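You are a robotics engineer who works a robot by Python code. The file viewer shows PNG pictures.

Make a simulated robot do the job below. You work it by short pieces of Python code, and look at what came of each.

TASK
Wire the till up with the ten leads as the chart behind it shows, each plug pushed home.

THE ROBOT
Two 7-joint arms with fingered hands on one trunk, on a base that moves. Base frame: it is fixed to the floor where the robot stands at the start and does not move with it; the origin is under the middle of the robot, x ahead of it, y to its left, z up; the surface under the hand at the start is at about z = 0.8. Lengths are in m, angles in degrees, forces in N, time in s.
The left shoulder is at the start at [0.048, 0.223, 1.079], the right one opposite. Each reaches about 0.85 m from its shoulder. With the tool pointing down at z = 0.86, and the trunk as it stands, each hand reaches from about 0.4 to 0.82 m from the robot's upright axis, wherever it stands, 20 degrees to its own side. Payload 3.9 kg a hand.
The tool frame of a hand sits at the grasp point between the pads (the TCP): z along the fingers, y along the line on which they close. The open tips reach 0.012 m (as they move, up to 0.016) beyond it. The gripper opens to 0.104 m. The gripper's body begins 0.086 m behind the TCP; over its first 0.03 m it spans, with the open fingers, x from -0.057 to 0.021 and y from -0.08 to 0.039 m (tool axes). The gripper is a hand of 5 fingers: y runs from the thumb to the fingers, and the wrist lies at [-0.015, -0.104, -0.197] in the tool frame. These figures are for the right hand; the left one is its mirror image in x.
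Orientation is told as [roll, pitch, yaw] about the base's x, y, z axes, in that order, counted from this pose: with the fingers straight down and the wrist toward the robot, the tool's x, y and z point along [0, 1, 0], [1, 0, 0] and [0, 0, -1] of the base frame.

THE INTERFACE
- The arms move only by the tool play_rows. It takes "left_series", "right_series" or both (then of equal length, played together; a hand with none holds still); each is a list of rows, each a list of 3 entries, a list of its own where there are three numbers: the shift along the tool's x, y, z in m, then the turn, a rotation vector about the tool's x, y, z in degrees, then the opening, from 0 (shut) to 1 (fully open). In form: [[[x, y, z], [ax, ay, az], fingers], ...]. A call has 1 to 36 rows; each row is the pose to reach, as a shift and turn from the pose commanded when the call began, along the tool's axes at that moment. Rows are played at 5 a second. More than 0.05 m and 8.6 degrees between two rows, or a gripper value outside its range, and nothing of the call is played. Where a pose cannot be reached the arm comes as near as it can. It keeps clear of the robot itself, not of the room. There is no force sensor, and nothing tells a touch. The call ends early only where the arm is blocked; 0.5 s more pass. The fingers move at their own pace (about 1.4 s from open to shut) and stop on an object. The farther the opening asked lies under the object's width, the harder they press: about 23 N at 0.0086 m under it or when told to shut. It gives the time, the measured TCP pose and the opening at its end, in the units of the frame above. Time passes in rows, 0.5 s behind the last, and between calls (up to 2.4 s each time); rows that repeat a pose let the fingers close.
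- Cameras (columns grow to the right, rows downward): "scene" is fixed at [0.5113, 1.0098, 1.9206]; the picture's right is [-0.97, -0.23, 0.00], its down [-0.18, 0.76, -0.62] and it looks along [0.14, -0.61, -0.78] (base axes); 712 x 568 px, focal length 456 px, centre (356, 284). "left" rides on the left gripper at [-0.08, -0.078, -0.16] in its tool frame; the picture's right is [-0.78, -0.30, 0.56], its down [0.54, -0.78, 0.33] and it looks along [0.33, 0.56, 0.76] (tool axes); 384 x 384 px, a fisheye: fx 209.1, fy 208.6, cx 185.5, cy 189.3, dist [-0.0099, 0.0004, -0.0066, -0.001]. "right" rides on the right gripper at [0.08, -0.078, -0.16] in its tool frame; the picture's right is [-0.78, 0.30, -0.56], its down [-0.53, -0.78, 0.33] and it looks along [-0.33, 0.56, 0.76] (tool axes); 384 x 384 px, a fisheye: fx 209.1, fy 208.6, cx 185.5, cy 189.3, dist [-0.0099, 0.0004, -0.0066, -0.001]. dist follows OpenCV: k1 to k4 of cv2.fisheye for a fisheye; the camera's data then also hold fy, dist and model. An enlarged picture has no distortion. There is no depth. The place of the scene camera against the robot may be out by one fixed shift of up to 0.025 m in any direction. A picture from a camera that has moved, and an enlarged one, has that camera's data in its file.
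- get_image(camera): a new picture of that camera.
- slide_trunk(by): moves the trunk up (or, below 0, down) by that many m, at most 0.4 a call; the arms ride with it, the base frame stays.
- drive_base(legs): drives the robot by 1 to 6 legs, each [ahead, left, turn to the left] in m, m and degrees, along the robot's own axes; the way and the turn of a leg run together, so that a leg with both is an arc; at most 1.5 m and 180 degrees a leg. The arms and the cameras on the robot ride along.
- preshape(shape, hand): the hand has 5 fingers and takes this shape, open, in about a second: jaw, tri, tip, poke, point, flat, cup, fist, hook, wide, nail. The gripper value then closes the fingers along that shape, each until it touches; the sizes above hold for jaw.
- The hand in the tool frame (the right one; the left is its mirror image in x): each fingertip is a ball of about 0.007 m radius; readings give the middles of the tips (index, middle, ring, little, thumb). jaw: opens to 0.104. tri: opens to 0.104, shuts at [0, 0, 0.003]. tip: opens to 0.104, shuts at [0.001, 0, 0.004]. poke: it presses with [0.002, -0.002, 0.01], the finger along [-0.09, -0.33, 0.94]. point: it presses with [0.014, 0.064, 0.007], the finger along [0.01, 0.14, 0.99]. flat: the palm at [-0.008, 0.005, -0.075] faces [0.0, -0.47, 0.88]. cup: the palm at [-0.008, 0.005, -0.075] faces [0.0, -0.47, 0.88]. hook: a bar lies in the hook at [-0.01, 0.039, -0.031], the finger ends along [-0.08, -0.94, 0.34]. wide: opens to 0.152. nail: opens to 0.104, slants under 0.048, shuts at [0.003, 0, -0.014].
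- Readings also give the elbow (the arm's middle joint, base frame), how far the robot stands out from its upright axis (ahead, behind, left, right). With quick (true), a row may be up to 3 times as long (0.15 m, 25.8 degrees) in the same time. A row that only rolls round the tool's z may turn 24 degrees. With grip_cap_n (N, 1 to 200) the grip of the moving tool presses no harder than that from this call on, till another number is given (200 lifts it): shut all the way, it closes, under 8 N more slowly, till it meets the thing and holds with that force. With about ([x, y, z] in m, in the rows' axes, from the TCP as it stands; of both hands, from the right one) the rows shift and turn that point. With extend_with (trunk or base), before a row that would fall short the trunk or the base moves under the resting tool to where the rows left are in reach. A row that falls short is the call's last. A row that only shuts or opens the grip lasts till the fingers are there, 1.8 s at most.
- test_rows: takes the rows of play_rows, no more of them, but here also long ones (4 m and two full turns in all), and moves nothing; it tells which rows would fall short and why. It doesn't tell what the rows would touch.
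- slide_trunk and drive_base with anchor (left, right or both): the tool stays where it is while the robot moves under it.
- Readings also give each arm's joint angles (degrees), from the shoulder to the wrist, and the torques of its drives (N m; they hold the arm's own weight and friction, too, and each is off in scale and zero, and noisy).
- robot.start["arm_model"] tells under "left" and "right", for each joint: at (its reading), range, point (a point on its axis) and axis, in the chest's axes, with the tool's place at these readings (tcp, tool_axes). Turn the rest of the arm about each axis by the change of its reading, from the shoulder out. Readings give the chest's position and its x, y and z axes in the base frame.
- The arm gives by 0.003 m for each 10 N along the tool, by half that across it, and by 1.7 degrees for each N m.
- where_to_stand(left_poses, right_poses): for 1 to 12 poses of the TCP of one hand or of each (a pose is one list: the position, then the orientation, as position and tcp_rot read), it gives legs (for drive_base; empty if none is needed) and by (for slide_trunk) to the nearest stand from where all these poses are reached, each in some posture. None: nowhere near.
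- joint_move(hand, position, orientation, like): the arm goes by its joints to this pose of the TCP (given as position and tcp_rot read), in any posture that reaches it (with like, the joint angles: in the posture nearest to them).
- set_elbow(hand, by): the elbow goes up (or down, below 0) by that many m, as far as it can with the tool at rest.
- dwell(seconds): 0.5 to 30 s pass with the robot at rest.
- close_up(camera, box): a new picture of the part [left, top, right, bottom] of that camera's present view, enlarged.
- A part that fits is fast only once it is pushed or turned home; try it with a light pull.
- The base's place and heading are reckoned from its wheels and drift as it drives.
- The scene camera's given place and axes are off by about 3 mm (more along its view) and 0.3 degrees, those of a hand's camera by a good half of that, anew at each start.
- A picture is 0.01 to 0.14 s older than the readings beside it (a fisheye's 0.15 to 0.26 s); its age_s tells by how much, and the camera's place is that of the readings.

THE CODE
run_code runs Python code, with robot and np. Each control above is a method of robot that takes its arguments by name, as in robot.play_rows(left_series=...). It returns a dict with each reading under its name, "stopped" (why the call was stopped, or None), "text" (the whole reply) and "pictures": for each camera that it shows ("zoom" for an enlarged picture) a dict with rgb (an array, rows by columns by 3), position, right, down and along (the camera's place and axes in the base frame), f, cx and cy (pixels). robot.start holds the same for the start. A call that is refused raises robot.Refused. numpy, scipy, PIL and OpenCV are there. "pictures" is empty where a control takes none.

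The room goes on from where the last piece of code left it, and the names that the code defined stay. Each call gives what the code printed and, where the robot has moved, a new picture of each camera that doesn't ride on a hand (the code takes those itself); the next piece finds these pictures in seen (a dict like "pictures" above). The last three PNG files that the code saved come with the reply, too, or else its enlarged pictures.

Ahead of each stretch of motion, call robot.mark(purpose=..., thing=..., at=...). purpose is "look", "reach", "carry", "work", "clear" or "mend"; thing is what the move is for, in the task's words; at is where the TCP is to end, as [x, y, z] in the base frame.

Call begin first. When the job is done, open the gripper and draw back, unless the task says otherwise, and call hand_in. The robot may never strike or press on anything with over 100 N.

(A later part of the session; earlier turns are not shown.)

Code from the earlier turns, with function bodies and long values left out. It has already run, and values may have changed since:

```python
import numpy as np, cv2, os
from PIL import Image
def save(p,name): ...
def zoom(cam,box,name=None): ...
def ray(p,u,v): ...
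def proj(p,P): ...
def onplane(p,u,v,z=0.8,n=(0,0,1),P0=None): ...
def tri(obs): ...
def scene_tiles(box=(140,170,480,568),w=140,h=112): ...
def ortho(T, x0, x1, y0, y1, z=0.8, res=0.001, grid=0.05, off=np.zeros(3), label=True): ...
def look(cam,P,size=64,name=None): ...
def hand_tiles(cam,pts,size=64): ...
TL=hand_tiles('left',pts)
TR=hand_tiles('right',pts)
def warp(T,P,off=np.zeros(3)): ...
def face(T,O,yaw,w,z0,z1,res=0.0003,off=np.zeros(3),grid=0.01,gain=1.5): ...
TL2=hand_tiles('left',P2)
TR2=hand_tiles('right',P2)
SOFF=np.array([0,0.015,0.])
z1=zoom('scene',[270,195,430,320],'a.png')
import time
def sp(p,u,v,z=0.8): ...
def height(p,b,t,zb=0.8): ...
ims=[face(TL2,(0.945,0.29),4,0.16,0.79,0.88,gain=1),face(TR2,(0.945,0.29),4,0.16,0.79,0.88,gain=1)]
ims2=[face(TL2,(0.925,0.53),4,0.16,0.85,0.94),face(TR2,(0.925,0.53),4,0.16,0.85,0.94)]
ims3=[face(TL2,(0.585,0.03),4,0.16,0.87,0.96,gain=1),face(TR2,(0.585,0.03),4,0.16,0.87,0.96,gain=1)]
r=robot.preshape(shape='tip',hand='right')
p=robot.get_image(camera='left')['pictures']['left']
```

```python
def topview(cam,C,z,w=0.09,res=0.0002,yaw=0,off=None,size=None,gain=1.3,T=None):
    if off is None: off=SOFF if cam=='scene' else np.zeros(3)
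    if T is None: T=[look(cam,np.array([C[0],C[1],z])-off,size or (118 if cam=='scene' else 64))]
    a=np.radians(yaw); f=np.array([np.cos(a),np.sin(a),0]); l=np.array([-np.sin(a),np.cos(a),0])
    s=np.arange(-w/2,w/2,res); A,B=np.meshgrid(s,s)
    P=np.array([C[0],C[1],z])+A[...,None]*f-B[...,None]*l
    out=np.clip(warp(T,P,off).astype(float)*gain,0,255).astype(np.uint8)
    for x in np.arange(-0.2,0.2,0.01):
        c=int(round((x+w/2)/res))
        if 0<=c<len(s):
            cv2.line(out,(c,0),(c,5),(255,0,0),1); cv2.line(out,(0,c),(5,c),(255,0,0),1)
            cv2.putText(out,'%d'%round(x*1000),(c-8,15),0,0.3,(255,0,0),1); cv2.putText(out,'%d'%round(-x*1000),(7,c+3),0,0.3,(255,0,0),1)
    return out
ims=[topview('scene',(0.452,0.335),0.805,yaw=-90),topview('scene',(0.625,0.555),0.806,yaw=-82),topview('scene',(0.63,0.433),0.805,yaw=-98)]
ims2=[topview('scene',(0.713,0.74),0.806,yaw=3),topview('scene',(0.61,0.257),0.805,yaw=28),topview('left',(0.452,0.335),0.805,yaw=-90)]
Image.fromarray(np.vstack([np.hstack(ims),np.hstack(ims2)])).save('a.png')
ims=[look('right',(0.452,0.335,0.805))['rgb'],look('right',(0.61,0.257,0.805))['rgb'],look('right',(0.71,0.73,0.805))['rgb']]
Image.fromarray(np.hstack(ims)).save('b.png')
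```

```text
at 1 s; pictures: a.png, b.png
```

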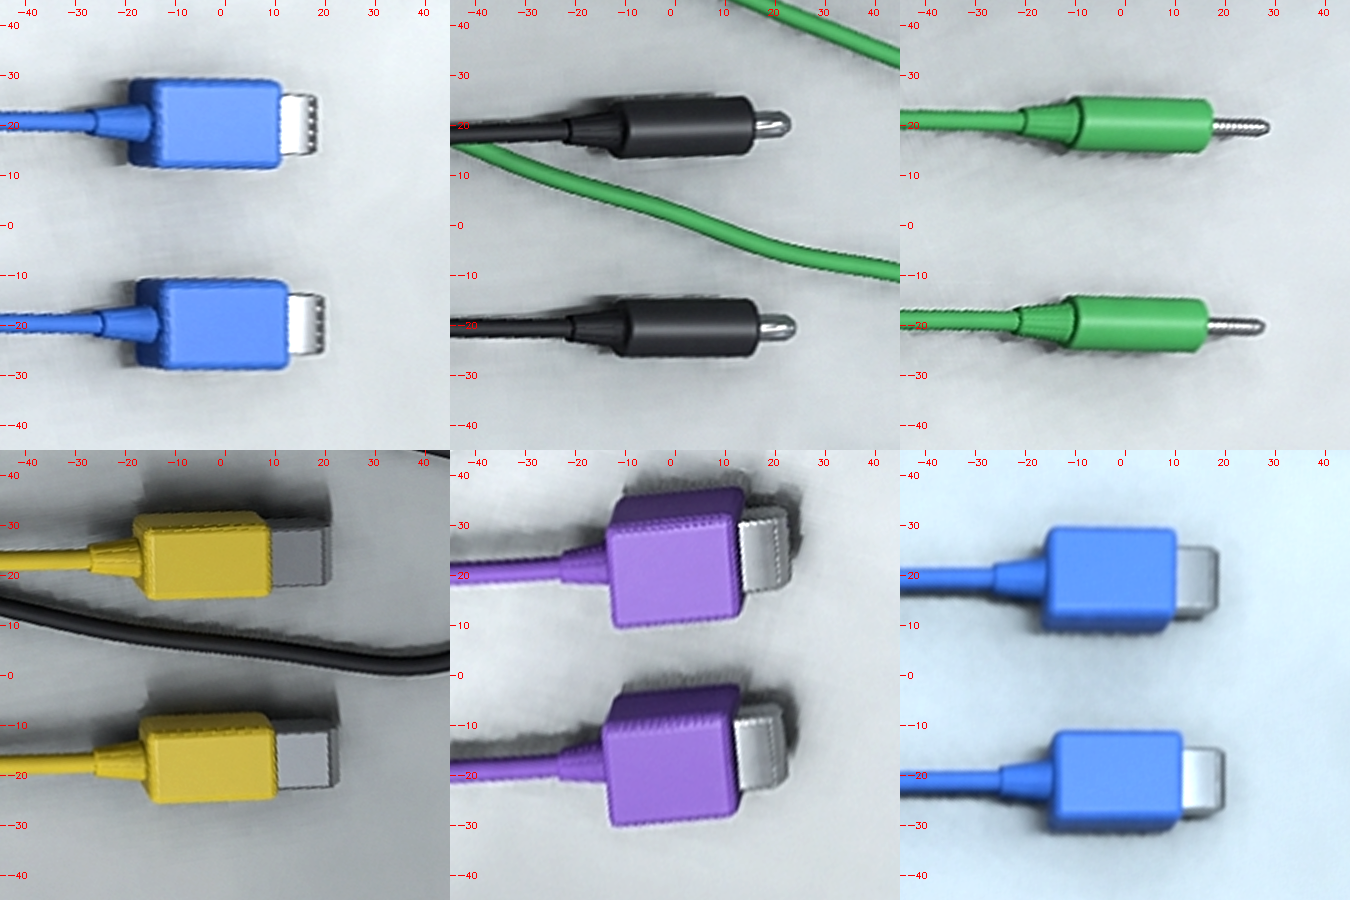

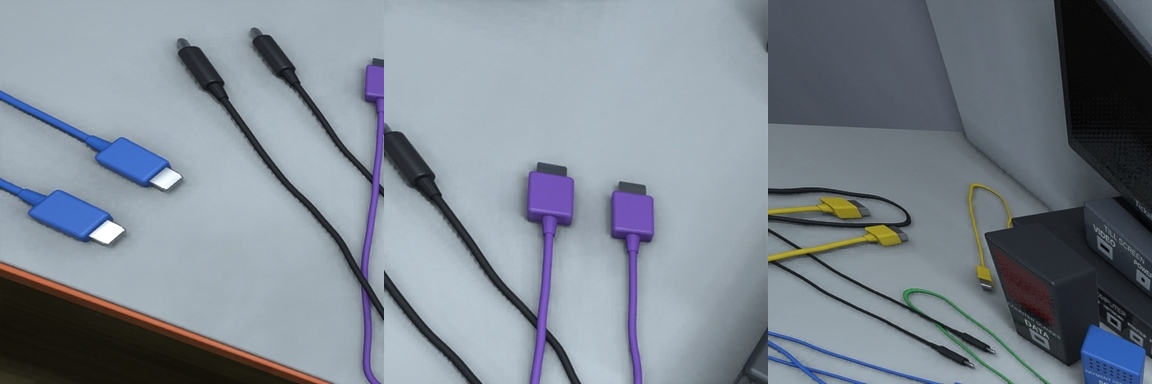

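```python
from scipy.spatial.transform import Rotation as Rot, Slerp
from scipy.optimize import least_squares
R0=np.array([[0,1,0],[1,0,0],[0,0,-1.]]).T
def rpy2R(rpy): return Rot.from_euler('xyz',rpy,degrees=True).as_matrix()@R0
def R2rpy(R): return Rot.from_matrix(R@R0.T).as_euler('xyz',degrees=True)
def Rz(a): return Rot.from_euler('z',a,degrees=True).as_matrix()
def Rax(ax,a): ax=np.array(ax,float); return Rot.from_rotvec(ax/np.linalg.norm(ax)*np.radians(a)).as_matrix()
def dirv(yaw): return np.array([np.cos(np.radians(yaw)),np.sin(np.radians(yaw)),0])
LAST=r
def upd(r):
    global LAST
    LAST=r; return r
def pose(h,r=None):
    r=r or LAST
    return np.array(r[h+'_position']),rpy2R(r[h+'_tcp_rot'])
AM=robot.start['arm_model']
def rodr(a,t):
    K=np.array([[0,-a[2],a[1]],[a[2],0,-a[0]],[-a[1],a[0],0]]); return np.eye(3)+np.sin(t)*K+(1-np.cos(t))*K@K
AMX={h:dict(at=np.array(AM[h]['at']),pt=np.array(AM[h]['point']),ax=np.array(AM[h]['axis'])/np.linalg.norm(AM[h]['axis'],axis=1)[:,None],tcp=np.array(AM[h]['tcp']),R=np.array(AM[h]['tool_axes']).T,rng=np.array(AM[h]['range'])) for h in AM}
def fk(h,q,jac=False):
    m=AMX[h]; R=np.eye(3); t=np.zeros(3); pts=[]; axs=[]
    for i in range(7):
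        p=R@m['pt'][i]+t; a=R@m['ax'][i]; pts.append(p); axs.append(a)
        Q=rodr(a,np.radians(q[i]-m['at'][i])); R=Q@R; t=Q@(t-p)+p
    P=R@m['tcp']+t
    if jac:
        J=np.array([np.r_[np.cross(a,P-p),a] for p,a in zip(pts,axs)]).T
        return P,R@m['R'],np.array(pts),J
    return P,R@m['R'],np.array(pts)
def chest(r=None):
    r=r or LAST
    return np.array(r['chest position']),np.array(r['chest axes']).T
def chest_at(x,y,hd,dz=0):
    c,A=chest(); bx,by,bh=LAST['robot x, y, heading']; Q=Rz(hd-bh)
    return Q@(c-np.array([bx,by,0]))+np.array([x,y,dz]),Q@A
def ik(h,p,R,q0,ch=None,it=60,marg=3):
    c,A=ch or chest(); pc=A.T@(p-c); Rc=A.T@R; q=np.array(q0,float); lo=AMX[h]['rng'][:,0]+marg; hi=AMX[h]['rng'][:,1]-marg
    for k in range(it):
        P,Q,pts,J=fk(h,q,True); e=np.r_[pc-P,0.3*Rot.from_matrix(Rc@Q.T).as_rotvec()]
        if np.linalg.norm(e)<2e-4: break
        J=J.copy(); J[3:]*=0.3
        for _ in range(3):
            dq=J.T@np.linalg.solve(J@J.T+1e-4*np.eye(6),e); bad=((q<=lo)&(dq<0))|((q>=hi)&(dq>0))
            if not bad.any(): break
            J[:,bad]=0
        dq=np.degrees(dq); s=np.abs(dq).max()
        if s>15: dq*=15/s
        q=np.clip(q+dq,lo,hi)
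    return q,np.linalg.norm(e),(A@pts.T).T+c
for h in ('left','right'):
    P,Q,pts=fk(h,LAST[h+'_joint angles']); c,A=chest(); print(h,A@P+c,pose(h)[0],R2rpy(A@Q)); print((A@pts.T).T+c)
def gripR(h,nose_yaw,tilt=30,roll=0):
    """hand leans back toward the cable by tilt; little finger toward the plug's nose"""
    R=rpy2R([0,0,nose_yaw+(90 if h=='right' else -90)]); f=dirv(nose_yaw); l=dirv(nose_yaw+90)
    return Rax(f,roll)@Rax(l,-tilt)@R
print(gripR('right',0),R2rpy(gripR('right',0)),R2rpy(gripR('left',0)))
Rp=gripR('right',-90); Ri=gripR('right',4,35)
print(robot.where_to_stand(right_poses=[[0.472,0.338,0.81]+list(R2rpy(Rp)),[0.54,0.09,0.907]+list(R2rpy(Ri))])['text'])
for h,ny,P in [('right',4,(0.835,0.45,0.822)),('right',4,(0.93,0.272,0.822)),('left',4,(0.93,0.272,0.822)),('left',45,(0.98,-0.02,0.81)),('right',4,(0.905,0.487,0.893))]:
    print(h,P,robot.where_to_stand(**{h+'_poses':[list(P)+list(R2rpy(gripR(h,ny)))]})['text'])
```

```text
left [0.3547 0.5049 1.1388] [0.3548 0.507  1.136 ] [0.0018 0.0927 0.0583]
[[0.0478 0.1546 1.0791]
 [0.0477 0.2241 1.0792]
 [0.0289 0.3179 1.1015]
 [0.001  0.5373 1.1653]
 [0.08   0.5446 1.2242]
 [0.2506 0.5198 1.3362]
 [0.2836 0.5198 1.2922]]
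right [0.4312 0.0603 1.1229] [0.4311 0.0617 1.122 ] [-0.0109  0.0338  0.0572]
[[ 0.0477 -0.1525  1.0792]
 [ 0.0478 -0.222   1.0791]
 [ 0.1288 -0.2369  1.1328]
 [ 0.3188 -0.252   1.2618]
 [ 0.3326 -0.1578  1.2881]
 [ 0.3269  0.0452  1.3202]
 [ 0.36    0.0453  1.2762]]
[[-0.866  0.     0.5  ]
 [ 0.     1.    -0.   ]
 [-0.5    0.    -0.866]] [-30.   0.  90.] [ 30.  -0. -90.]
legs: [[0.075, 0.225, 0.0]]
by: 0.0
right (0.835, 0.45, 0.822) legs: [[0.3, 0.3, 0.0]]
by: 0.0
right (0.93, 0.272, 0.822) legs: [[0.3, 0.15, 0.0], [0.0, 0.0, 15.0]]
by: 0.0
left (0.93, 0.272, 0.822) legs: [[0.3, 0.075, 0.0]]
by: 0.0
left (0.98, -0.02, 0.81) legs: [[0.225, -0.075, 0.0], [0.0, 0.0, -15.0]]
by: -0.1
right (0.905, 0.487, 0.893) legs: [[0.3, 0.45, 0.0]]
by: 0.0
at 1 s; pictures: scene
```

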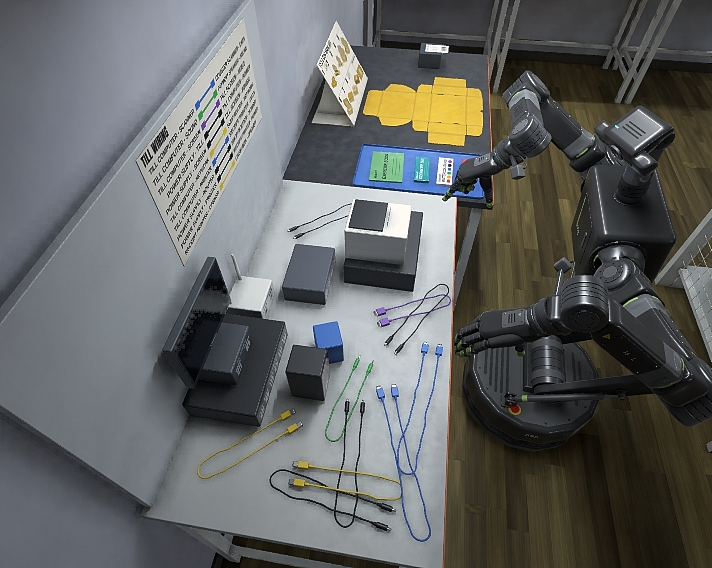

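```python
def draw_pts(p,pts,col=(255,0,0),scale=1,img=None,r=3):
    im=np.ascontiguousarray(p['rgb']).copy() if img is None else img
    if img is None and scale!=1: im=cv2.resize(im,None,fx=scale,fy=scale,interpolation=cv2.INTER_CUBIC)
    for P in pts:
        u,v=(proj(p,P)+0.5)*scale-0.5; cv2.circle(im,(int(round(u)),int(round(v))),r,col,1)
    return im
z=zoom('scene',[430,60,712,400])
pts=[np.array([0.25*np.cos(a),0.25*np.sin(a),0.25])-SOFF for a in np.linspace(0,6.28,40)]
im=draw_pts(z,pts,scale=1.5)
for x in (0.0,0.1,0.15): im=draw_pts(z,[np.array([x,0.11,zz])-SOFF for zz in (0.7,0.8,0.9,1.0,1.1,1.2)],(0,255,255),1.5,im)
Image.fromarray(im).save('a.png')
a=zoom('left',[250,150,384,330])['rgb']; b=zoom('right',[0,250,180,384])['rgb']; c=zoom('right',[150,180,280,310])['rgb']
Image.fromarray(np.clip(np.hstack([a,b,c])*1.8,0,255).astype(np.uint8)).save('b.png')
zoom('scene',[130,440,480,568],'c.png')
```

```text
at 1 s; pictures: a.png, b.png, c.png
```

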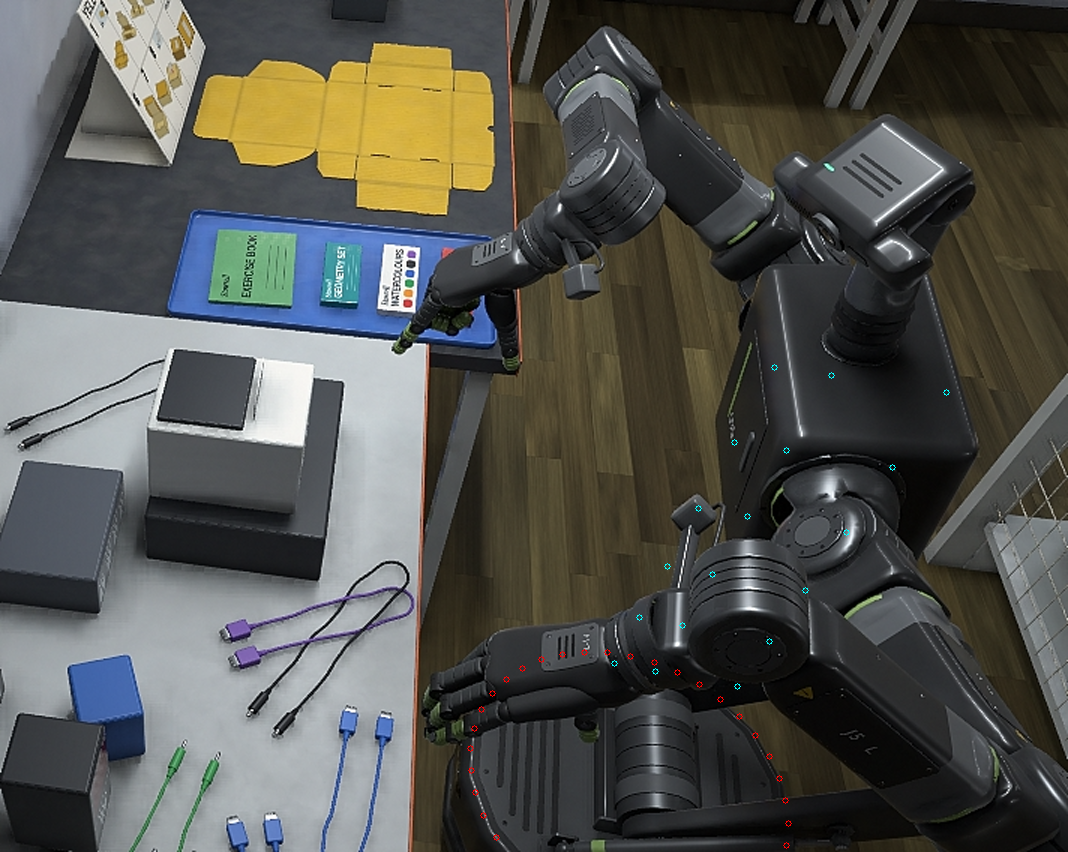

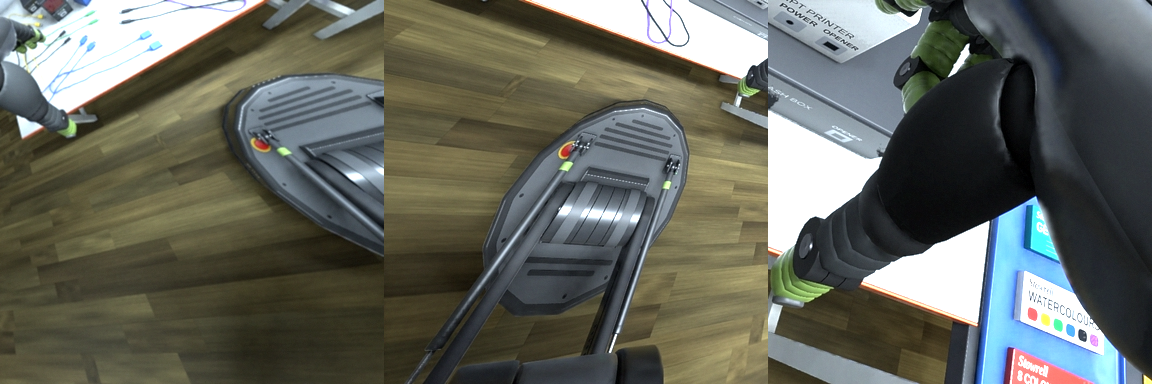

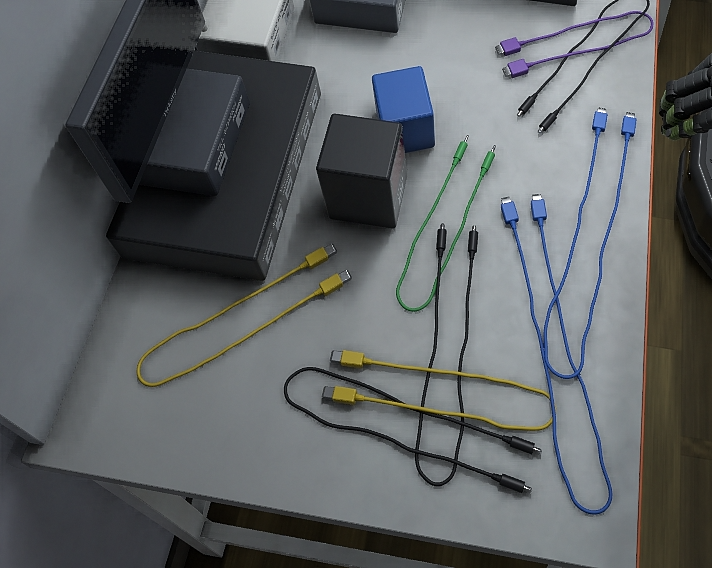

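```python
rng=np.random.default_rng(0)
def ik_all(h,p,R,ch=None,n=40):
    sols=[]; m=AMX[h]
    for k in range(n):
        q0=rng.uniform(m['rng'][:,0],m['rng'][:,1]); q,e,pts=ik(h,np.array(p),R,q0,ch,it=80)
        if e<1e-3: sols.append((q,pts))
    return sols
def margin(h,q): return np.minimum(q-AMX[h]['rng'][:,0],AMX[h]['rng'][:,1]-q).min()
def show_sols(h,p,R,ch=None,n=40):
    s=ik_all(h,p,R,ch,n); s.sort(key=lambda a:(np.sign(a[0][5]),a[1][3][2]))
    for q,pts in s[::max(1,len(s)//8)]: print('  ',np.round(q).astype(int),'elbow',pts[3].round(2),'m',round(margin(h,q)))
ch=chest_at(0.07,0.27,0)
print('pick'); show_sols('right',[0.472,0.338,0.811],gripR('right',-90),ch)
print('prn'); show_sols('right',[0.545,0.09,0.907],gripR('right',4),ch)
ch=chest_at(0.27,0.45,0)
print('comp'); show_sols('right',[0.83,0.45,0.822],gripR('right',4),ch)
print('comp L'); show_sols('left',[0.83,0.54,0.822],gripR('left',4),ch)
```

```text
pick
   [ 110  -17 -116   95   73  -98  102] elbow [0.42 0.16 1.14] m 6
   [ 115  -20 -120   94   78  -92  103] elbow [0.41 0.18 1.16] m 3
   [ 115  -20 -120   94   78  -92  103] elbow [0.41 0.18 1.16] m 3
   [  97  -13 -105   95 -121  111  -84] elbow [0.44 0.14 1.07] m 4
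   [ 115  -20 -120   95 -102   92  -77] elbow [0.41 0.18 1.16] m 3
prn
   [  41   17    3  120   63 -112  -66] elbow [ 0.31 -0.05  0.83] m 3
   [ 42  36 -11 120  75 -92 -58] elbow [ 0.29 -0.14  0.87] m 23
   [ 56  58 -38 120  87 -68 -54] elbow [ 0.27 -0.22  0.97] m 24
   [ 112   67 -106  120  103  -39  -57] elbow [ 0.27 -0.25  1.11] m 24
   [-55 115  59 120 109 -34 -60] elbow [ 0.27 -0.24  1.14] m 11
   [ 139   59 -140  120  121  -25  -68] elbow [ 0.27 -0.22  1.19] m 7
   [-39 122  38 120 123 -24 -70] elbow [ 0.27 -0.22  1.19] m 24
   [  41   19    1  120 -116  110  115] elbow [ 0.31 -0.06  0.83] m 5
   [ 50  52 -27 120 -97  75 125] elbow [ 0.28 -0.2   0.94] m 24
   [ 90  67 -80 120 -83  48 125] elbow [ 0.27 -0.25  1.06] m 24
   [-42 120  42 120 -61  26 113] elbow [ 0.27 -0.23  1.18] m 24
   [-33 128  27 120 -40  18  95] elbow [ 0.27 -0.2   1.23] m 19
comp
   [ 40 -20  -1  96  19 -99 -89] elbow [0.5  0.34 0.83] m 3
   [ 53  16 -40  96  54 -74 -56] elbow [0.56 0.15 0.87] m 39
   [ 68  28 -64  96  66 -57 -45] elbow [0.59 0.09 0.94] m 48
   [ 83  31 -84  96  73 -44 -38] elbow [0.6  0.08 1.01] m 48
   [ 107   27 -118   96   86  -20  -30] elbow [0.62 0.1  1.12] m 29
   [ 124   14 -144   96 -123   -3 -163] elbow [0.62 0.16 1.21] m 3
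   [ 124   14 -144   96 -123   -3 -163] elbow [0.62 0.16 1.21] m 3
   [  40  -20    0   96 -161   99   91] elbow [0.5  0.34 0.83] m 3
   [  97   31 -104   96 -100   30  147] elbow [0.61 0.08 1.07] m 25
   [ 122   16 -140   96  -50    2  121] elbow [0.62 0.15 1.19] m 7
comp L
   [ 38  -6  -1 103  29 -99 -80] elbow [0.5  0.64 0.81] m 16
   [ 71  41 -69 103  68 -50 -39] elbow [0.55 0.88 0.97] m 41
   [ 123   29 -141  103   72   -5   -5] elbow [0.59 0.82 1.19] m 6
   [ 124   27 -144  103   55   -3   13] elbow [0.59 0.82 1.2 ] m 3
   [  39  -17    8  103 -161  103   90] elbow [0.5  0.58 0.82] m 3
   [  58   35  -51  103 -118   62  135] elbow [0.54 0.85 0.91] m 37
   [ 118   34 -133  103 -101   11  163] elbow [0.59 0.84 1.16] m 9
   [ 124   27 -144  103 -123    3 -169] elbow [0.59 0.82 1.2 ] m 3
   [ 124   27 -144  103 -123    3 -169] elbow [0.59 0.82 1.2 ] m 3
at 1 s; pictures: none, as the robot has not moved
```

```python
SEEDS=[[70,30,-65,95,70,-55,-40],[100,20,-100,95,75,-70,60],[60,60,-40,110,90,-60,-40],[110,50,-110,100,90,-40,0],[80,10,-80,70,60,-70,100],[80,50,-70,60,90,-60,-120]]
def swivel(h,q,p,R,ch,ez=(0.97,1.3)):
    """best-margin posture on the self-motion through q"""
    best=None
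    for sgn in (1,-1):
        qq=q.copy(); nprev=None
        for k in range(22):
            P,Q,pts,J=fk(h,qq,True); n=np.linalg.svd(J)[2][-1]
            n=n*sgn*np.sign(n[2]) if nprev is None else n*np.sign(n@nprev); nprev=n
            q2,e,w=ik(h,p,R,qq+(8*n if k else 0),ch,it=8,marg=0)
            if e>1e-3: break
            qq=q2; sc=min(margin(h,qq),40)-300*max(0,ez[0]-w[3][2])-300*max(0,w[3][2]-ez[1])-(0 if qq[5]<-8 else 30)
            if best is None or sc>best[0]: best=(sc,qq.copy(),w)
    return best
def best_q(h,p,R,ch=None,ez=(0.97,1.3)):
    p=np.array(p,float); best=None; n=0
    for s in SEEDS:
        q,e,w=ik(h,p,R,s,ch)
        if e<1e-3 and q[5]<0:
            b=swivel(h,q,p,R,ch,ez)
            if b and (best is None or b[0]>best[0]): best=b
            n+=1
            if n>=1: break
    return best
def stands(tasks,xs,ys,hs=(0,),dz=0,top=8):
    out=[]
    for hd in hs:
        for x in xs:
            for y in ys:
                ch=chest_at(x,y,hd,dz); sc=[]
                for h,p,R in tasks:
                    b=best_q(h,p,R,ch); sc.append(-99 if b is None else b[0])
                    if b is None: break
                out.append((min(sc),x,y,hd,np.round(sc)))
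    out.sort(key=lambda a:-a[0])
    for o in out[:top]: print(round(o[0]),np.round(o[1:4],3),o[4])
t=time.time()
stands([('right',[0.472,0.338,0.811],gripR('right',-90)),('right',[0.545,0.09,0.907],gripR('right',4)),('right',[0.432,0.338,0.811],gripR('right',-90))],(0.0,0.08,0.16),(0.3,0.4,0.5,0.6),(-30,-15,0,15))
print(time.time()-t)
```

```text
25 [  0.    0.5 -15. ] [29. 40. 25.]
24 [  0.    0.6 -15. ] [31. 29. 24.]
22 [0.  0.4 0. ] [23. 40. 22.]
20 [ 0.   0.3 15. ] [22. 30. 20.]
20 [  0.    0.5 -30. ] [20. 33. 21.]
20 [  0.08   0.5  -30.  ] [21. 40. 20.]
19 [  0.08   0.6  -30.  ] [28. 30. 19.]
18 [0.  0.5 0. ] [23. 40. 18.]
15.674445867538452
at 1 s; pictures: none, as the robot has not moved
```

```python
S=robot.get_image(camera='scene')['pictures']['scene']
z=zoom('scene',[590,200,712,568],'a.png')
for uv in [(664,277),(712,222),(680,268),(712,375),(712,568),(600,568),(712,450)]:
    print(uv,[sp(S,*uv,z=zz)[:2].round(2) for zz in (0,0.15,0.5)])
```

```text
(664, 277) [array([-0.77, -0.9 ]), array([-0.67, -0.75]), array([-0.43, -0.4 ])]
(712, 222) [array([-1.13, -1.43]), array([-1.  , -1.24]), array([-0.7 , -0.79])]
(680, 268) [array([-0.87, -0.99]), array([-0.76, -0.83]), array([-0.51, -0.46])]
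(712, 375) [array([-0.88, -0.32]), array([-0.77, -0.21]), array([-0.52,  0.03])]
(712, 568) [array([-0.69,  0.51]), array([-0.59,  0.55]), array([-0.37,  0.65])]
(600, 568) [array([-0.29,  0.61]), array([-0.23,  0.64]), array([-0.08,  0.72])]
(712, 450) [array([-0.79,  0.06]), array([-0.69,  0.13]), array([-0.45,  0.31])]
at 1 s; pictures: a.png
```

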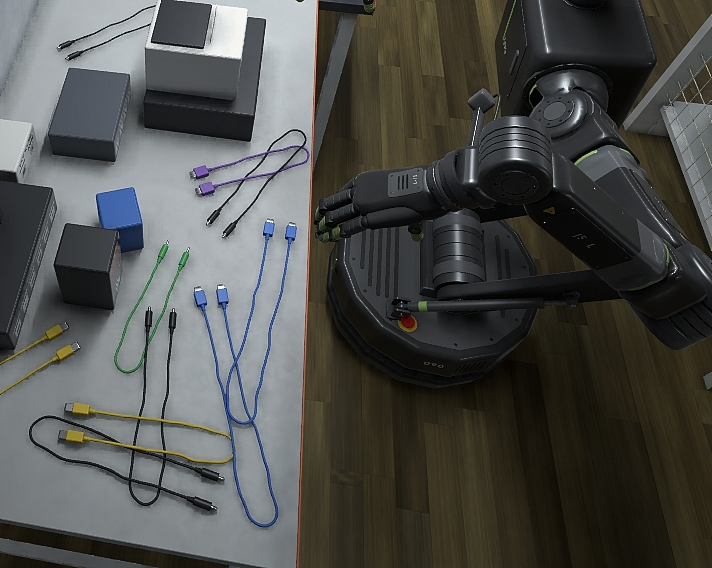

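```python
CMD={}; OPEN={'left':1.0,'right':1.0}
def sync(h=None):
    for k in ([h] if h else ['left','right']): CMD[k]=pose(k)
def brief(r=None,hs=('left','right')):
    r=r or LAST
    if r.get('stopped'): print('STOPPED:',r['stopped'])
    for h in hs:
        p,R=pose(h,r); e=''
        if h in CMD: e='err mm %s deg %.1f'%(((p-CMD[h][0])*1000).round(1),np.degrees(Rot.from_matrix(R@CMD[h][1].T).magnitude()))
        print(h,p,r[h+'_tcp_rot'],'gap',r[h+'_finger_gap'],'q',np.round(r[h+'_joint angles']).astype(int),'elb',np.round(r[h+'_elbow'],2),e)
def drive(x,y,hd=0,via=None,**k):
    legs=[]; bx,by,bh=LAST['robot x, y, heading']
    for (X,Y,H) in (via or [])+[(x,y,hd)]:
        d=np.array([X-bx,Y-by,0]); t=np.radians(H-bh)
        d=Rz(-(bh+(H-bh)/2))@d
        if abs(t)>1e-3: d*=(t/2)/np.sin(t/2)
        legs.append([float(d[0]),float(d[1]),float(H-bh)]); bx,by,bh=X,Y,H
    r=upd(robot.drive_base(legs=legs,**k)); sync(); print('base',r['robot x, y, heading'],r['stopped']); return r
robot.mark(purpose='reach',thing='blue lead plug',at=[0.472,0.338,0.811])
drive(0.02,0.42,0)
Rp=gripR('right',-90)
b=best_q('right',[0.472,0.36,0.97],Rp); print(b[:2])
r=upd(robot.joint_move(hand='right',position=[0.472,0.36,0.97],orientation=list(R2rpy(Rp)),like=[float(v) for v in b[1]])); sync(); brief(); print(r['t'])
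```

```text
base [0.0231, 0.4191, 0.2] None
(np.float64(28.161914208765666), array([ 139.9471,    5.2772, -118.8381,  110.0397,   87.4961,  -85.432 ,   85.8213]))
left [0.3762 0.9253 1.1363] [-0.2, 0.1, 0.3] gap 0.1036 q [ 48 107  -4  98 107 -86   7] elb [0.02 0.95 1.17] err mm [0. 0. 0.] deg 0.0
right [0.471  0.3602 0.9698] [-29.8, 0.2, -0.1] gap 0.1038 q [ 138    7 -116  110   86  -88   86] elb [0.33 0.17 1.28] err mm [0. 0. 0.] deg 0.0
9.8
at 10 s; pictures: scene
```

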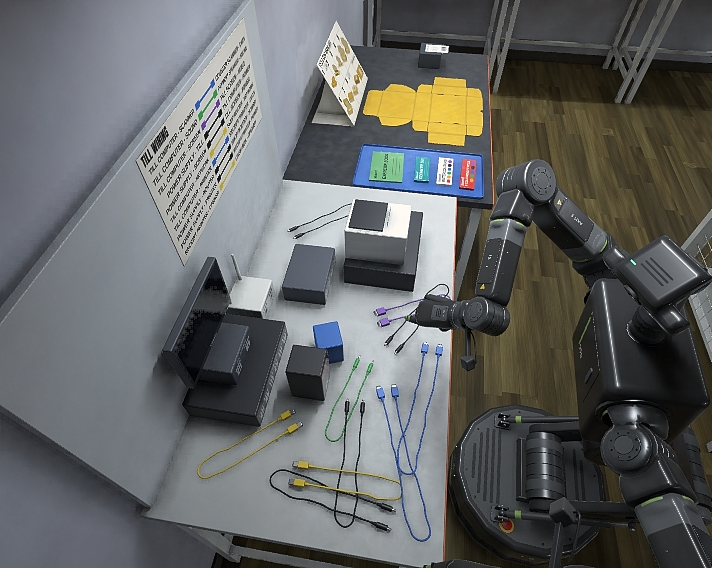

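```python
GAP=0.104
def dense(way,blend=0.04,n=24):
    """way: list of (p,R,open); corners rounded. returns dense lists"""
    segs=[]
    def lerp(a,b,t): return (a[0]+(b[0]-a[0])*t, Rot.from_rotvec(Rot.from_matrix(b[1]@a[1].T).as_rotvec()*t).as_matrix()@a[1], a[2]+(b[2]-a[2])*t)
    out=[way[0]]; prev=way[0]
    for i in range(1,len(way)):
        a,b=way[i-1],way[i]
        if i<len(way)-1:
            c=way[i+1]; bl=b[3] if len(b)>3 else blend
            t0=min(0.5,bl/max(np.linalg.norm(b[0]-a[0]),1e-6)); t1=min(0.5,bl/max(np.linalg.norm(c[0]-b[0]),1e-6))
            s=lerp(a,b,1-t0); e=lerp(b,c,t1)
            out+=[lerp(prev,s,t) for t in np.linspace(0,1,n)[1:]]
            out+=[lerp(lerp(s,b,t),lerp(b,e,t),t) for t in np.linspace(0,1,n//2)[1:]]; prev=e
        else: out+=[lerp(prev,b,t) for t in np.linspace(0,1,n)[1:]]
    return out,lerp
def plan(h,way,v=0.04,w=7.5,blend=0.04,n=None,ease=True,start=None):
    st=start or (CMD[h][0],CMD[h][1],OPEN[h]); W=[st]
    for x in way:
        W.append((np.array(x[0],float),x[1] if x[1] is not None else W[-1][1],x[2] if len(x)>2 and x[2] is not None else W[-1][2])+tuple(x[3:]))
    D,lerp=dense(W,blend)
    c=[max(np.linalg.norm(b[0]-a[0])/v,np.degrees(Rot.from_matrix(b[1]@a[1].T).magnitude())/w,abs(b[2]-a[2])/0.16,1e-6) for a,b in zip(D,D[1:])]
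    s=np.r_[0,np.cumsum(c)]; L=s[-1]
    def prof(N):
        k=np.arange(N); sp_=np.minimum(1,np.minimum((k+1)/2.5,(N-k)/3.5)) if ease else np.ones(N); return sp_
    N=1
    while prof(N).sum()<L: N+=1
    if n: N=max(N,n)
    u=np.cumsum(prof(N)); u=u/u[-1]*L; out=[]
    for x in u:
        i=min(np.searchsorted(s,x,side='right')-1,len(c)-1); out.append(lerp(D[i],D[i+1],np.clip((x-s[i])/c[i],0,1)))
    return out
def to_rows(h,seq):
    p0,R0_=CMD[h]
    return [[[float(x) for x in R0_.T@(p-p0)],[float(x) for x in Rot.from_matrix(R0_.T@R).as_rotvec(degrees=True)],float(np.clip(o,0,1))] for p,R,o in seq]
def play(seqs,quiet=False,**k):
    N=max(len(s) for s in seqs.values())
    seqs={h:list(s)+[s[-1]]*(N-len(s)) for h,s in seqs.items()}
    nchunk=int(np.ceil(N/36)); per=int(np.ceil(N/nchunk))
    for i in range(0,N,per):
        a={h+'_series':to_rows(h,s[i:i+per]) for h,s in seqs.items()}
        r=upd(robot.play_rows(**a,**k))
        for h,s in seqs.items(): e=s[min(i+per,N)-1]; CMD[h]=(e[0].copy(),e[1].copy()); OPEN[h]=e[2]
        if r['stopped']:
            print(r['text']); brief(r,seqs.keys()); sync(); return r
    if not quiet: brief(r,seqs.keys())
    return r
def test(h,seq):
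    if len(seq)>36: seq=[seq[int(round(i))] for i in np.linspace(0,len(seq)-1,36)]
    return robot.test_rows(**{h+'_series':to_rows(h,seq)})['text']
def go(h,way,cap=None,quiet=False,**k):
    kw={} if cap is None else dict(grip_cap_n=cap)
    return play({h:plan(h,way,**k)},quiet=quiet,**kw)
SNAP=[]
def snap(cam,pts,size=64):
    T=[look(cam,P,size) for P in pts]
    for t in T: t['cam']=cam; t['tool']=pose(cam); t['base']=np.array(LAST['robot x, y, heading']); t['tips']=np.array(LAST[cam+'_fingertips'])
    SNAP.append(T); return T
def full(cam): return robot.get_image(camera=cam)['pictures'][cam]
def big(im,s=2): return cv2.resize(np.ascontiguousarray(im),None,fx=s,fy=s,interpolation=cv2.INTER_CUBIC)
def put(im,name='a.png'): Image.fromarray(np.ascontiguousarray(im).astype(np.uint8)).save(name)
put(np.hstack([big(full('left')['rgb'],1.6),big(full('right')['rgb'],1.6)]))
CAL_R1=snap('right',[(0.452,0.335,0.805),(0.56,0.345,0.805),(0.61,0.257,0.805),(0.55,0.49,0.805),(0.63,0.433,0.805),(0.71,0.52,0.822),(0.7,0.4,0.822),(0.79,0.21,0.822),(0.58,0.05,0.907),(0.925,0.52,0.893),(0.95,0.3,0.822)])
CAL_L1=snap('left',[(0.452,0.335,0.805),(0.56,0.345,0.805),(0.55,0.49,0.805),(0.63,0.433,0.805),(0.71,0.52,0.822),(0.7,0.4,0.822),(0.925,0.52,0.893),(0.85,0.6,0.822),(0.713,0.74,0.806),(0.775,0.63,0.806),(0.5,0.8,0.806)])
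put(np.hstack([topview('right',(0.452,0.335),0.805,yaw=-90,T=CAL_R1),topview('left',(0.452,0.335),0.805,yaw=-90,T=CAL_L1)]),'b.png')
```

```text
at 10 s; pictures: a.png, b.png
```

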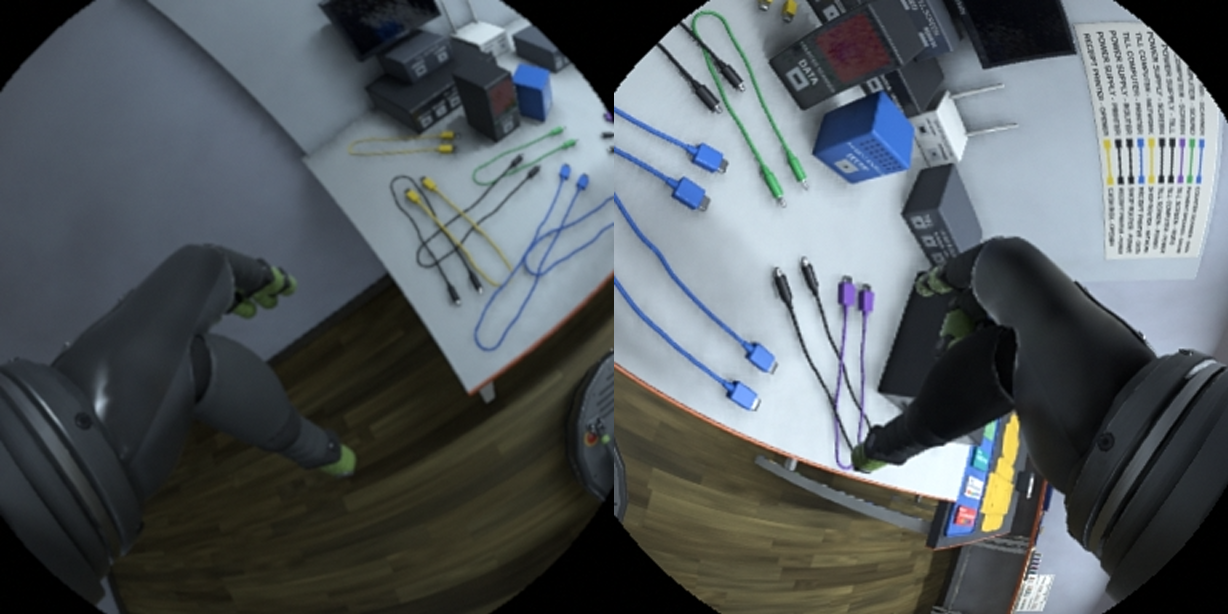

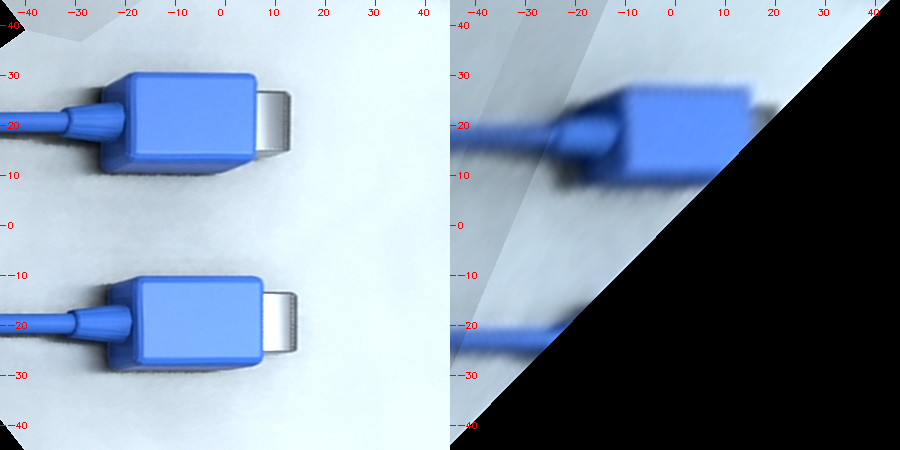

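```python
def PIN(h): return np.array([0.0005 if h=='right' else -0.0005,0,0.0035])
def tcp_at(h,P,R): return np.array(P,float)-R@PIN(h)
def tips(h,r=None):
    r=r or LAST; p,R=pose(h,r); return p+np.array(r[h+'_fingertips'])@R.T
go('right',[(tcp_at('right',[0.4725,0.3495,0.837],Rp),Rp,0.031/GAP)])
print(np.array(LAST['right_fingertips'])); print(tips('right'))
CAL_R2=snap('right',[(0.452,0.335,0.805),(0.472,0.345,0.825),(0.56,0.345,0.805),(0.61,0.257,0.805),(0.55,0.49,0.805),(0.63,0.433,0.805),(0.71,0.52,0.822),(0.7,0.4,0.822),(0.79,0.21,0.822)])
z=look('right',(0.465,0.345,0.825),110); 
put(np.hstack([draw_pts(z,tips('right')[[0,4]],scale=1.6),big(full('right')['rgb'],1.6)]))
put(np.hstack([topview('right',(0.452,0.335),0.81,yaw=-90,T=CAL_R1),topview('right',(0.452,0.335),0.81,yaw=-90,T=CAL_R2)]),'b.png')
z=look('scene',np.array([0.44,0.38,0.88])-SOFF,118); put(draw_pts(z,tips('right')-SOFF),'c.png')
```

```text
right [0.4749 0.3496 0.8404] [-30.4, 0.0, -0.2] gap 0.0312 q [ 117    6 -121  112   67  -92   96] elb [0.38 0.18 1.18] err mm [ 2.4 -1.2  0.1] deg 0.4
[[ 0.001   0.0186  0.0036]
 [-0.0077 -0.0045 -0.0472]
 [-0.0255 -0.0073 -0.0563]
 [-0.036  -0.0088 -0.0618]
 [-0.0007 -0.021   0.0016]]
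[[0.4935 0.3486 0.8368]
 [0.4705 0.3669 0.885 ]
 [0.4676 0.3561 0.9019]
 [0.4661 0.3499 0.9119]
 [0.4539 0.3483 0.8394]]
at 12 s; pictures: scene, a.png, b.png, c.png
```

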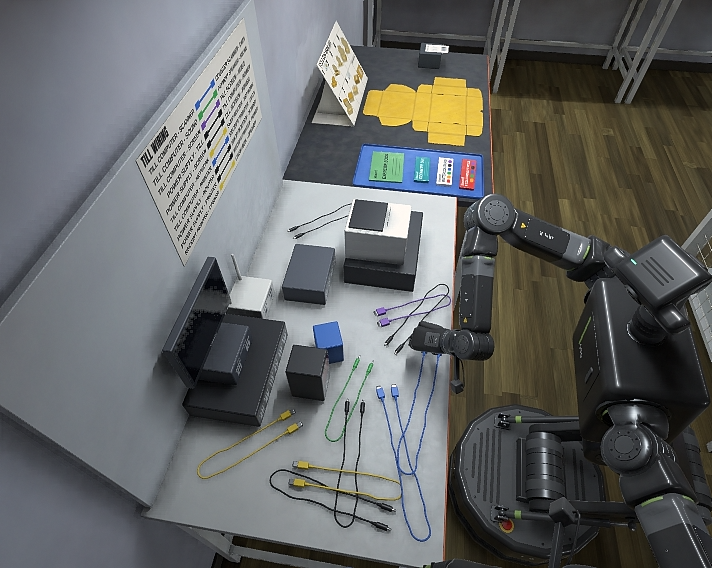

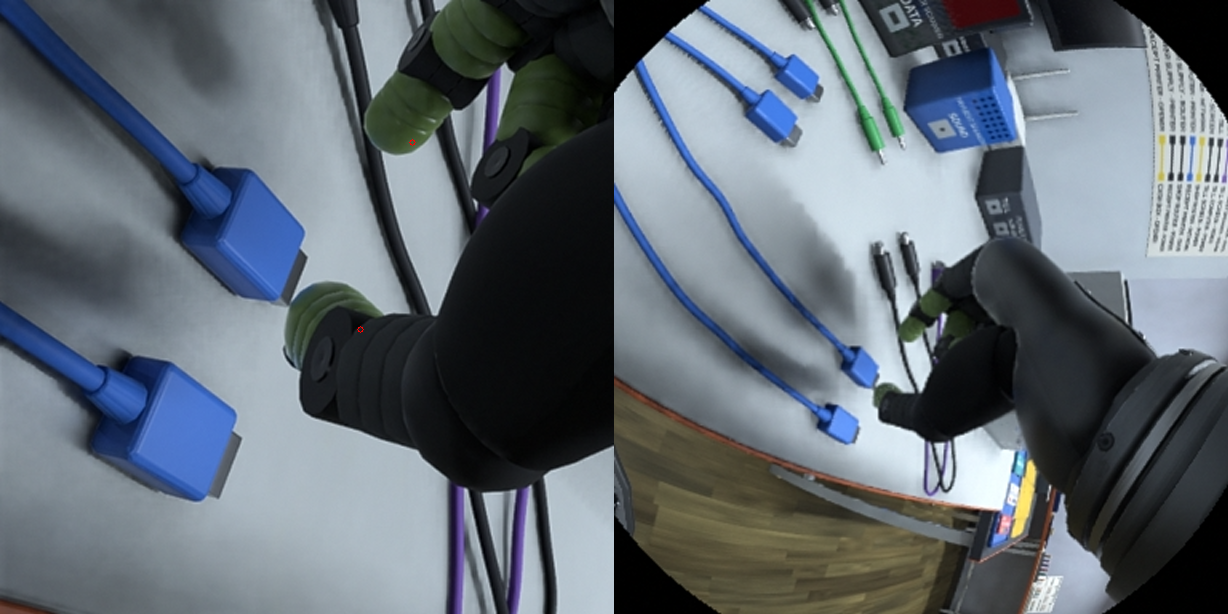

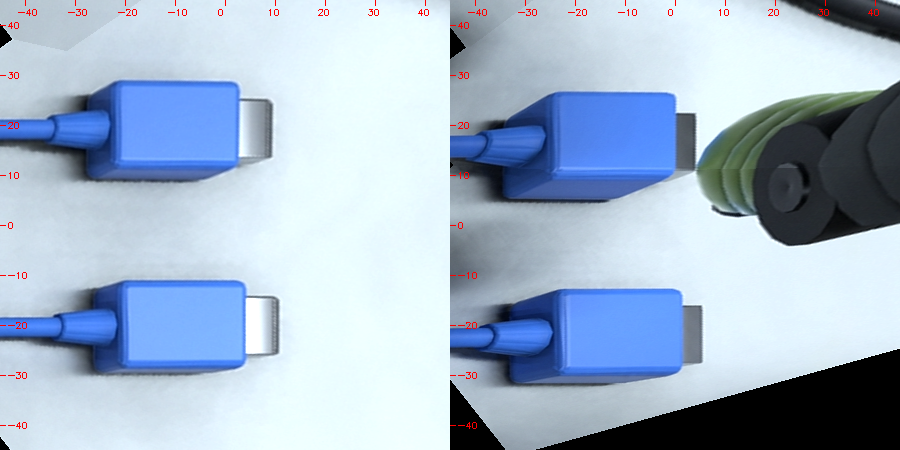

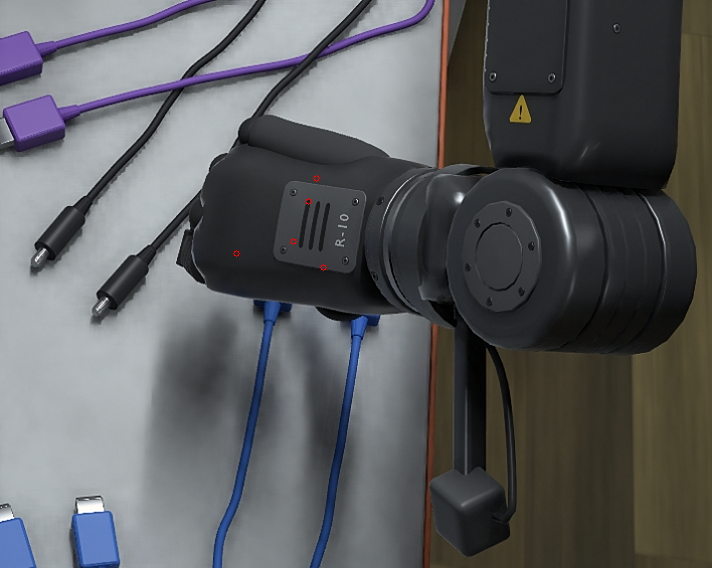

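```python
g=robot.get_image(camera='right'); print(g.keys()); print(g['text'])
p=g['pictures']['right']; P,R=pose('right')
print('cam in tool',R.T@(p['position']-P), R.T@p['right'],R.T@p['down'],R.T@p['along'],p['age_s'])
z=look('right',(0.474,0.349,0.838),80); print({k:v for k,v in z.items() if k!='rgb'})
im=big(z['rgb'],2)
for T in tips('right')[[0,4]]:
    u,v=(proj(z,T)+0.5)*2-0.5; cv2.circle(im,(int(u),int(v)),int(2*z['f']*0.007/np.linalg.norm(T-z['position'])),(255,0,0),1)
put(im)
```

```text
dict_keys(['stopped', 'text', 'taken', 'pictures'])
taken
cam in tool [ 0.0827 -0.0795 -0.1588] [-0.7741  0.2977 -0.5588] [-0.5382 -0.7741  0.3332] [-0.3334  0.5585  0.7594] 0.198
{'position': array([0.3959, 0.5015, 0.9355]), 'right': array([ 0.2964, -0.3859,  0.8737]), 'down': array([-0.7763, -0.6301, -0.015 ]), 'along': array([ 0.5562, -0.6738, -0.4863]), 'f': 936.6, 'cx': 208.9, 'cy': 1.0, 'age_s': 0.198}
at 12 s; pictures: a.png
```

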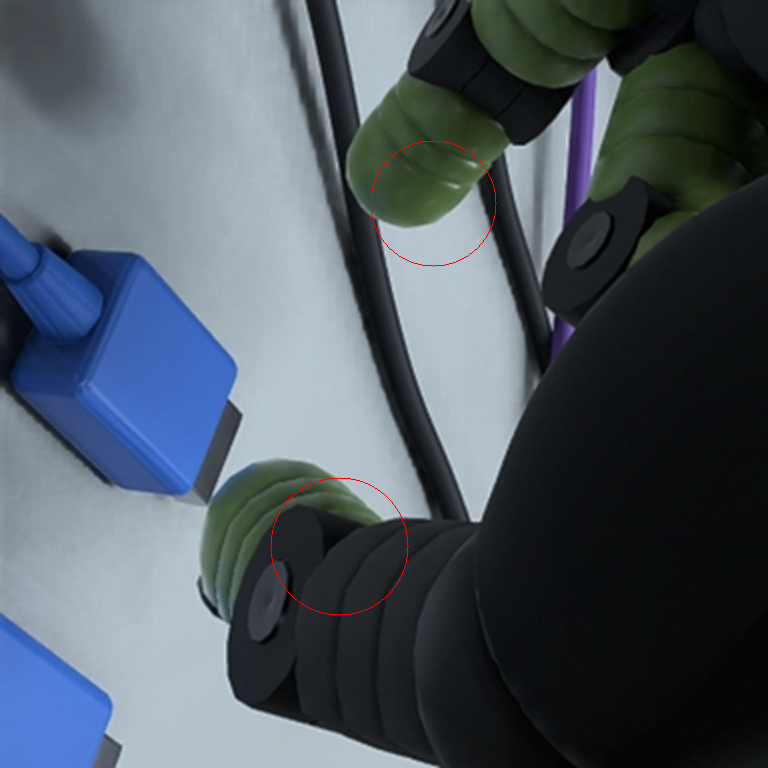

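```python
def camR(p): return np.array([p['right'],p['down'],p['along']]).T
for h,T in (('left',TL),('right',TR)):
    P,R=pose(h,robot.start); print(h,'start',R.T@(T[0]['position']-P))
for T in (CAL_L1,CAL_R1,CAL_R2):
    P,R=T[0]['tool']; print(T[0]['cam'],R.T@(T[0]['position']-P))
tr=robot.test_rows(right_series=[[[0,0,0.001],[0,0,0],0.3]]); print(tr.keys(),tr['text'])
r=upd(robot.dwell(seconds=0.5)); brief(); print(np.array(r['right_fingertips']))
for h in ('left','right'):
    p=full(h); P,R=pose(h); print(h,R.T@(p['position']-P),(R.T@camR(p)).T)
```

```text
left start [-0.08   -0.0763 -0.1622]
right start [ 0.0809 -0.0775 -0.1582]
left [-0.0814 -0.0787 -0.1615]
right [ 0.0824 -0.0761 -0.1595]
right [ 0.0827 -0.0795 -0.1588]
dict_keys(['stopped', 'text', 'every row is in reach', 'right fingertips at the last pose, as now bent (base frame)', 'pictures']) every row is in reach
right fingertips at the last pose, as now bent (base frame): [[0.493, 0.349, 0.837], [0.47, 0.367, 0.885], [0.467, 0.356, 0.901], [0.466, 0.35, 0.911], [0.453, 0.349, 0.838]]
left [0.3764 0.9253 1.1362] [-0.2, 0.1, 0.3] gap 0.1036 q [ 48 107  -4  99 107 -86   7] elb [0.02 0.95 1.17] err mm [ 0.2  0.  -0.1] deg 0.0
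right [0.4747 0.3496 0.8403] [-30.4, 0.0, -0.2] gap 0.0254 q [ 117    6 -121  112   67  -92   96] elb [0.38 0.18 1.18] err mm [ 2.2 -1.2  0. ] deg 0.4
[[ 0.0006  0.0221  0.0046]
 [-0.0093 -0.0038 -0.0471]
 [-0.0256 -0.007  -0.0546]
 [-0.0358 -0.0079 -0.0612]
 [-0.0003 -0.0226  0.003 ]]
left [-0.0814 -0.0786 -0.1616] [[-0.7755 -0.2958  0.5577]
 [ 0.5354 -0.7763  0.3326]
 [ 0.3346  0.5566  0.7605]]
right [ 0.0825 -0.0794 -0.1588] [[-0.774   0.2982 -0.5587]
 [-0.5385 -0.774   0.333 ]
 [-0.3331  0.5585  0.7596]]
at 12 s; pictures: scene
```

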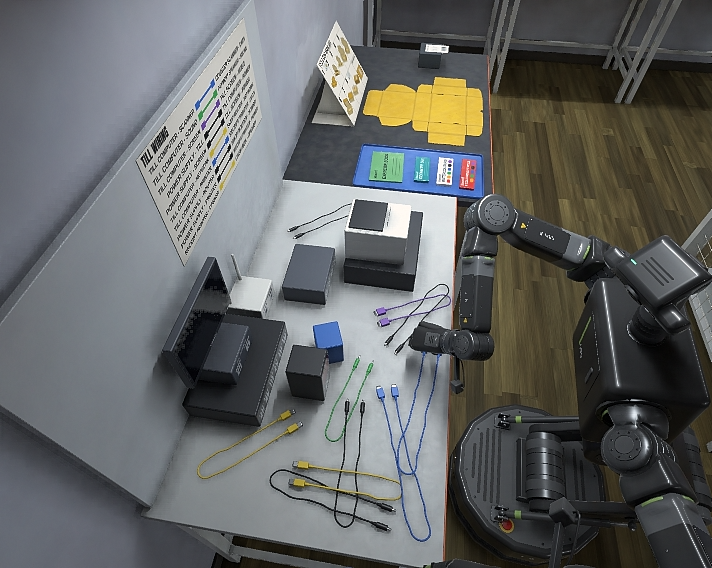

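```python
# exact commanded pose (joint_move target, then my relative rows)
p1,R1=CAL_R1[0]['tool']; pt,Rt=np.array([0.472,0.36,0.97]),Rp
CMD['right']=(pt+Rt@R1.T@(CMD['right'][0]-p1),Rt@R1.T@CMD['right'][1]); brief(hs=['right'])
def orth(M):
    U,_,V=np.linalg.svd(M); return U@V
NOM={'right':(np.array([0.08,-0.078,-0.16]),orth(np.array([[-0.7755,0.2965,-0.558],[-0.536,-0.7755,0.333],[-0.334,0.557,0.760]]).T))}
Mx=np.diag([-1,1,1.]); NOM['left']=(Mx@NOM['right'][0],Mx@NOM['right'][1]@np.diag([-1,1,1.]))
print(NOM['left'][1].T)
MOUNT={'right':np.zeros(6),'left':np.zeros(6)}
def mount(h,m=None):
    m=MOUNT[h] if m is None else m
    return NOM[h][0]+m[:3],Rot.from_rotvec(m[3:]).as_matrix()@NOM[h][1]
def recam(t,tool,h=None,m=None):
    """picture t with its camera put at the calibrated mount on the given tool pose"""
    h=h or t['cam']; c,Q=mount(h,m); o=dict(t); A=tool[1]@Q
    o['position']=tool[0]+tool[1]@c; o['right'],o['down'],o['along']=A.T; return o
I3=(np.zeros(3),np.eye(3))
TIPOBS={'right':[(z,np.array([0.0006,0.0224,0.0042]),(409+0.5)/2-0.5,(164+0.5)/2-0.5),(z,np.array([-0.0002,-0.023,0.003]),(270+.5)/2-.5,(528+.5)/2-.5)],'left':[]}
def fit_mount(h):
    def f(m):
        e=[(proj(recam(t,I3,h,m),P)-(u,v))/t['f']*0.2/0.0004 for t,P,u,v in TIPOBS[h]]
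        return np.r_[np.concatenate(e),m[:3]/0.002,m[3:]/np.radians(0.2)]
    s=least_squares(f,np.zeros(6)); print(h,'mount mm',s.x[:3]*1000,'deg',np.degrees(s.x[3:]),'res',s.fun.round(1)); return s.x
MOUNT['right']=fit_mount('right')
A=[recam(t,(pt,Rt)) for t in CAL_R1]; B=[recam(t,CMD['right']) for t in CAL_R2]
put(np.vstack([np.hstack([topview('right',(0.452,0.335),zz,yaw=-90,T=A),topview('right',(0.452,0.335),zz,yaw=-90,T=B)]) for zz in (0.81,0.806)]),'b.png')
```

```text
right [0.4747 0.3496 0.8403] [-30.4, 0.0, -0.2] gap 0.0254 q [ 117    6 -121  112   67  -92   96] elb [0.38 0.18 1.18] err mm [ 0.7 -0.6 -0.2] deg 0.4
[[-0.7752 -0.2963  0.5578]
 [ 0.5361 -0.7757  0.333 ]
 [ 0.334   0.5572  0.7602]]
right mount mm [-1.1705 -2.9143 -2.6749] deg [ 0.0834 -0.0666 -0.1218] res [-1.7 -2.   1.6  2.  -0.6 -1.5 -1.3  0.4 -0.3 -0.6]
at 12 s; pictures: b.png
```

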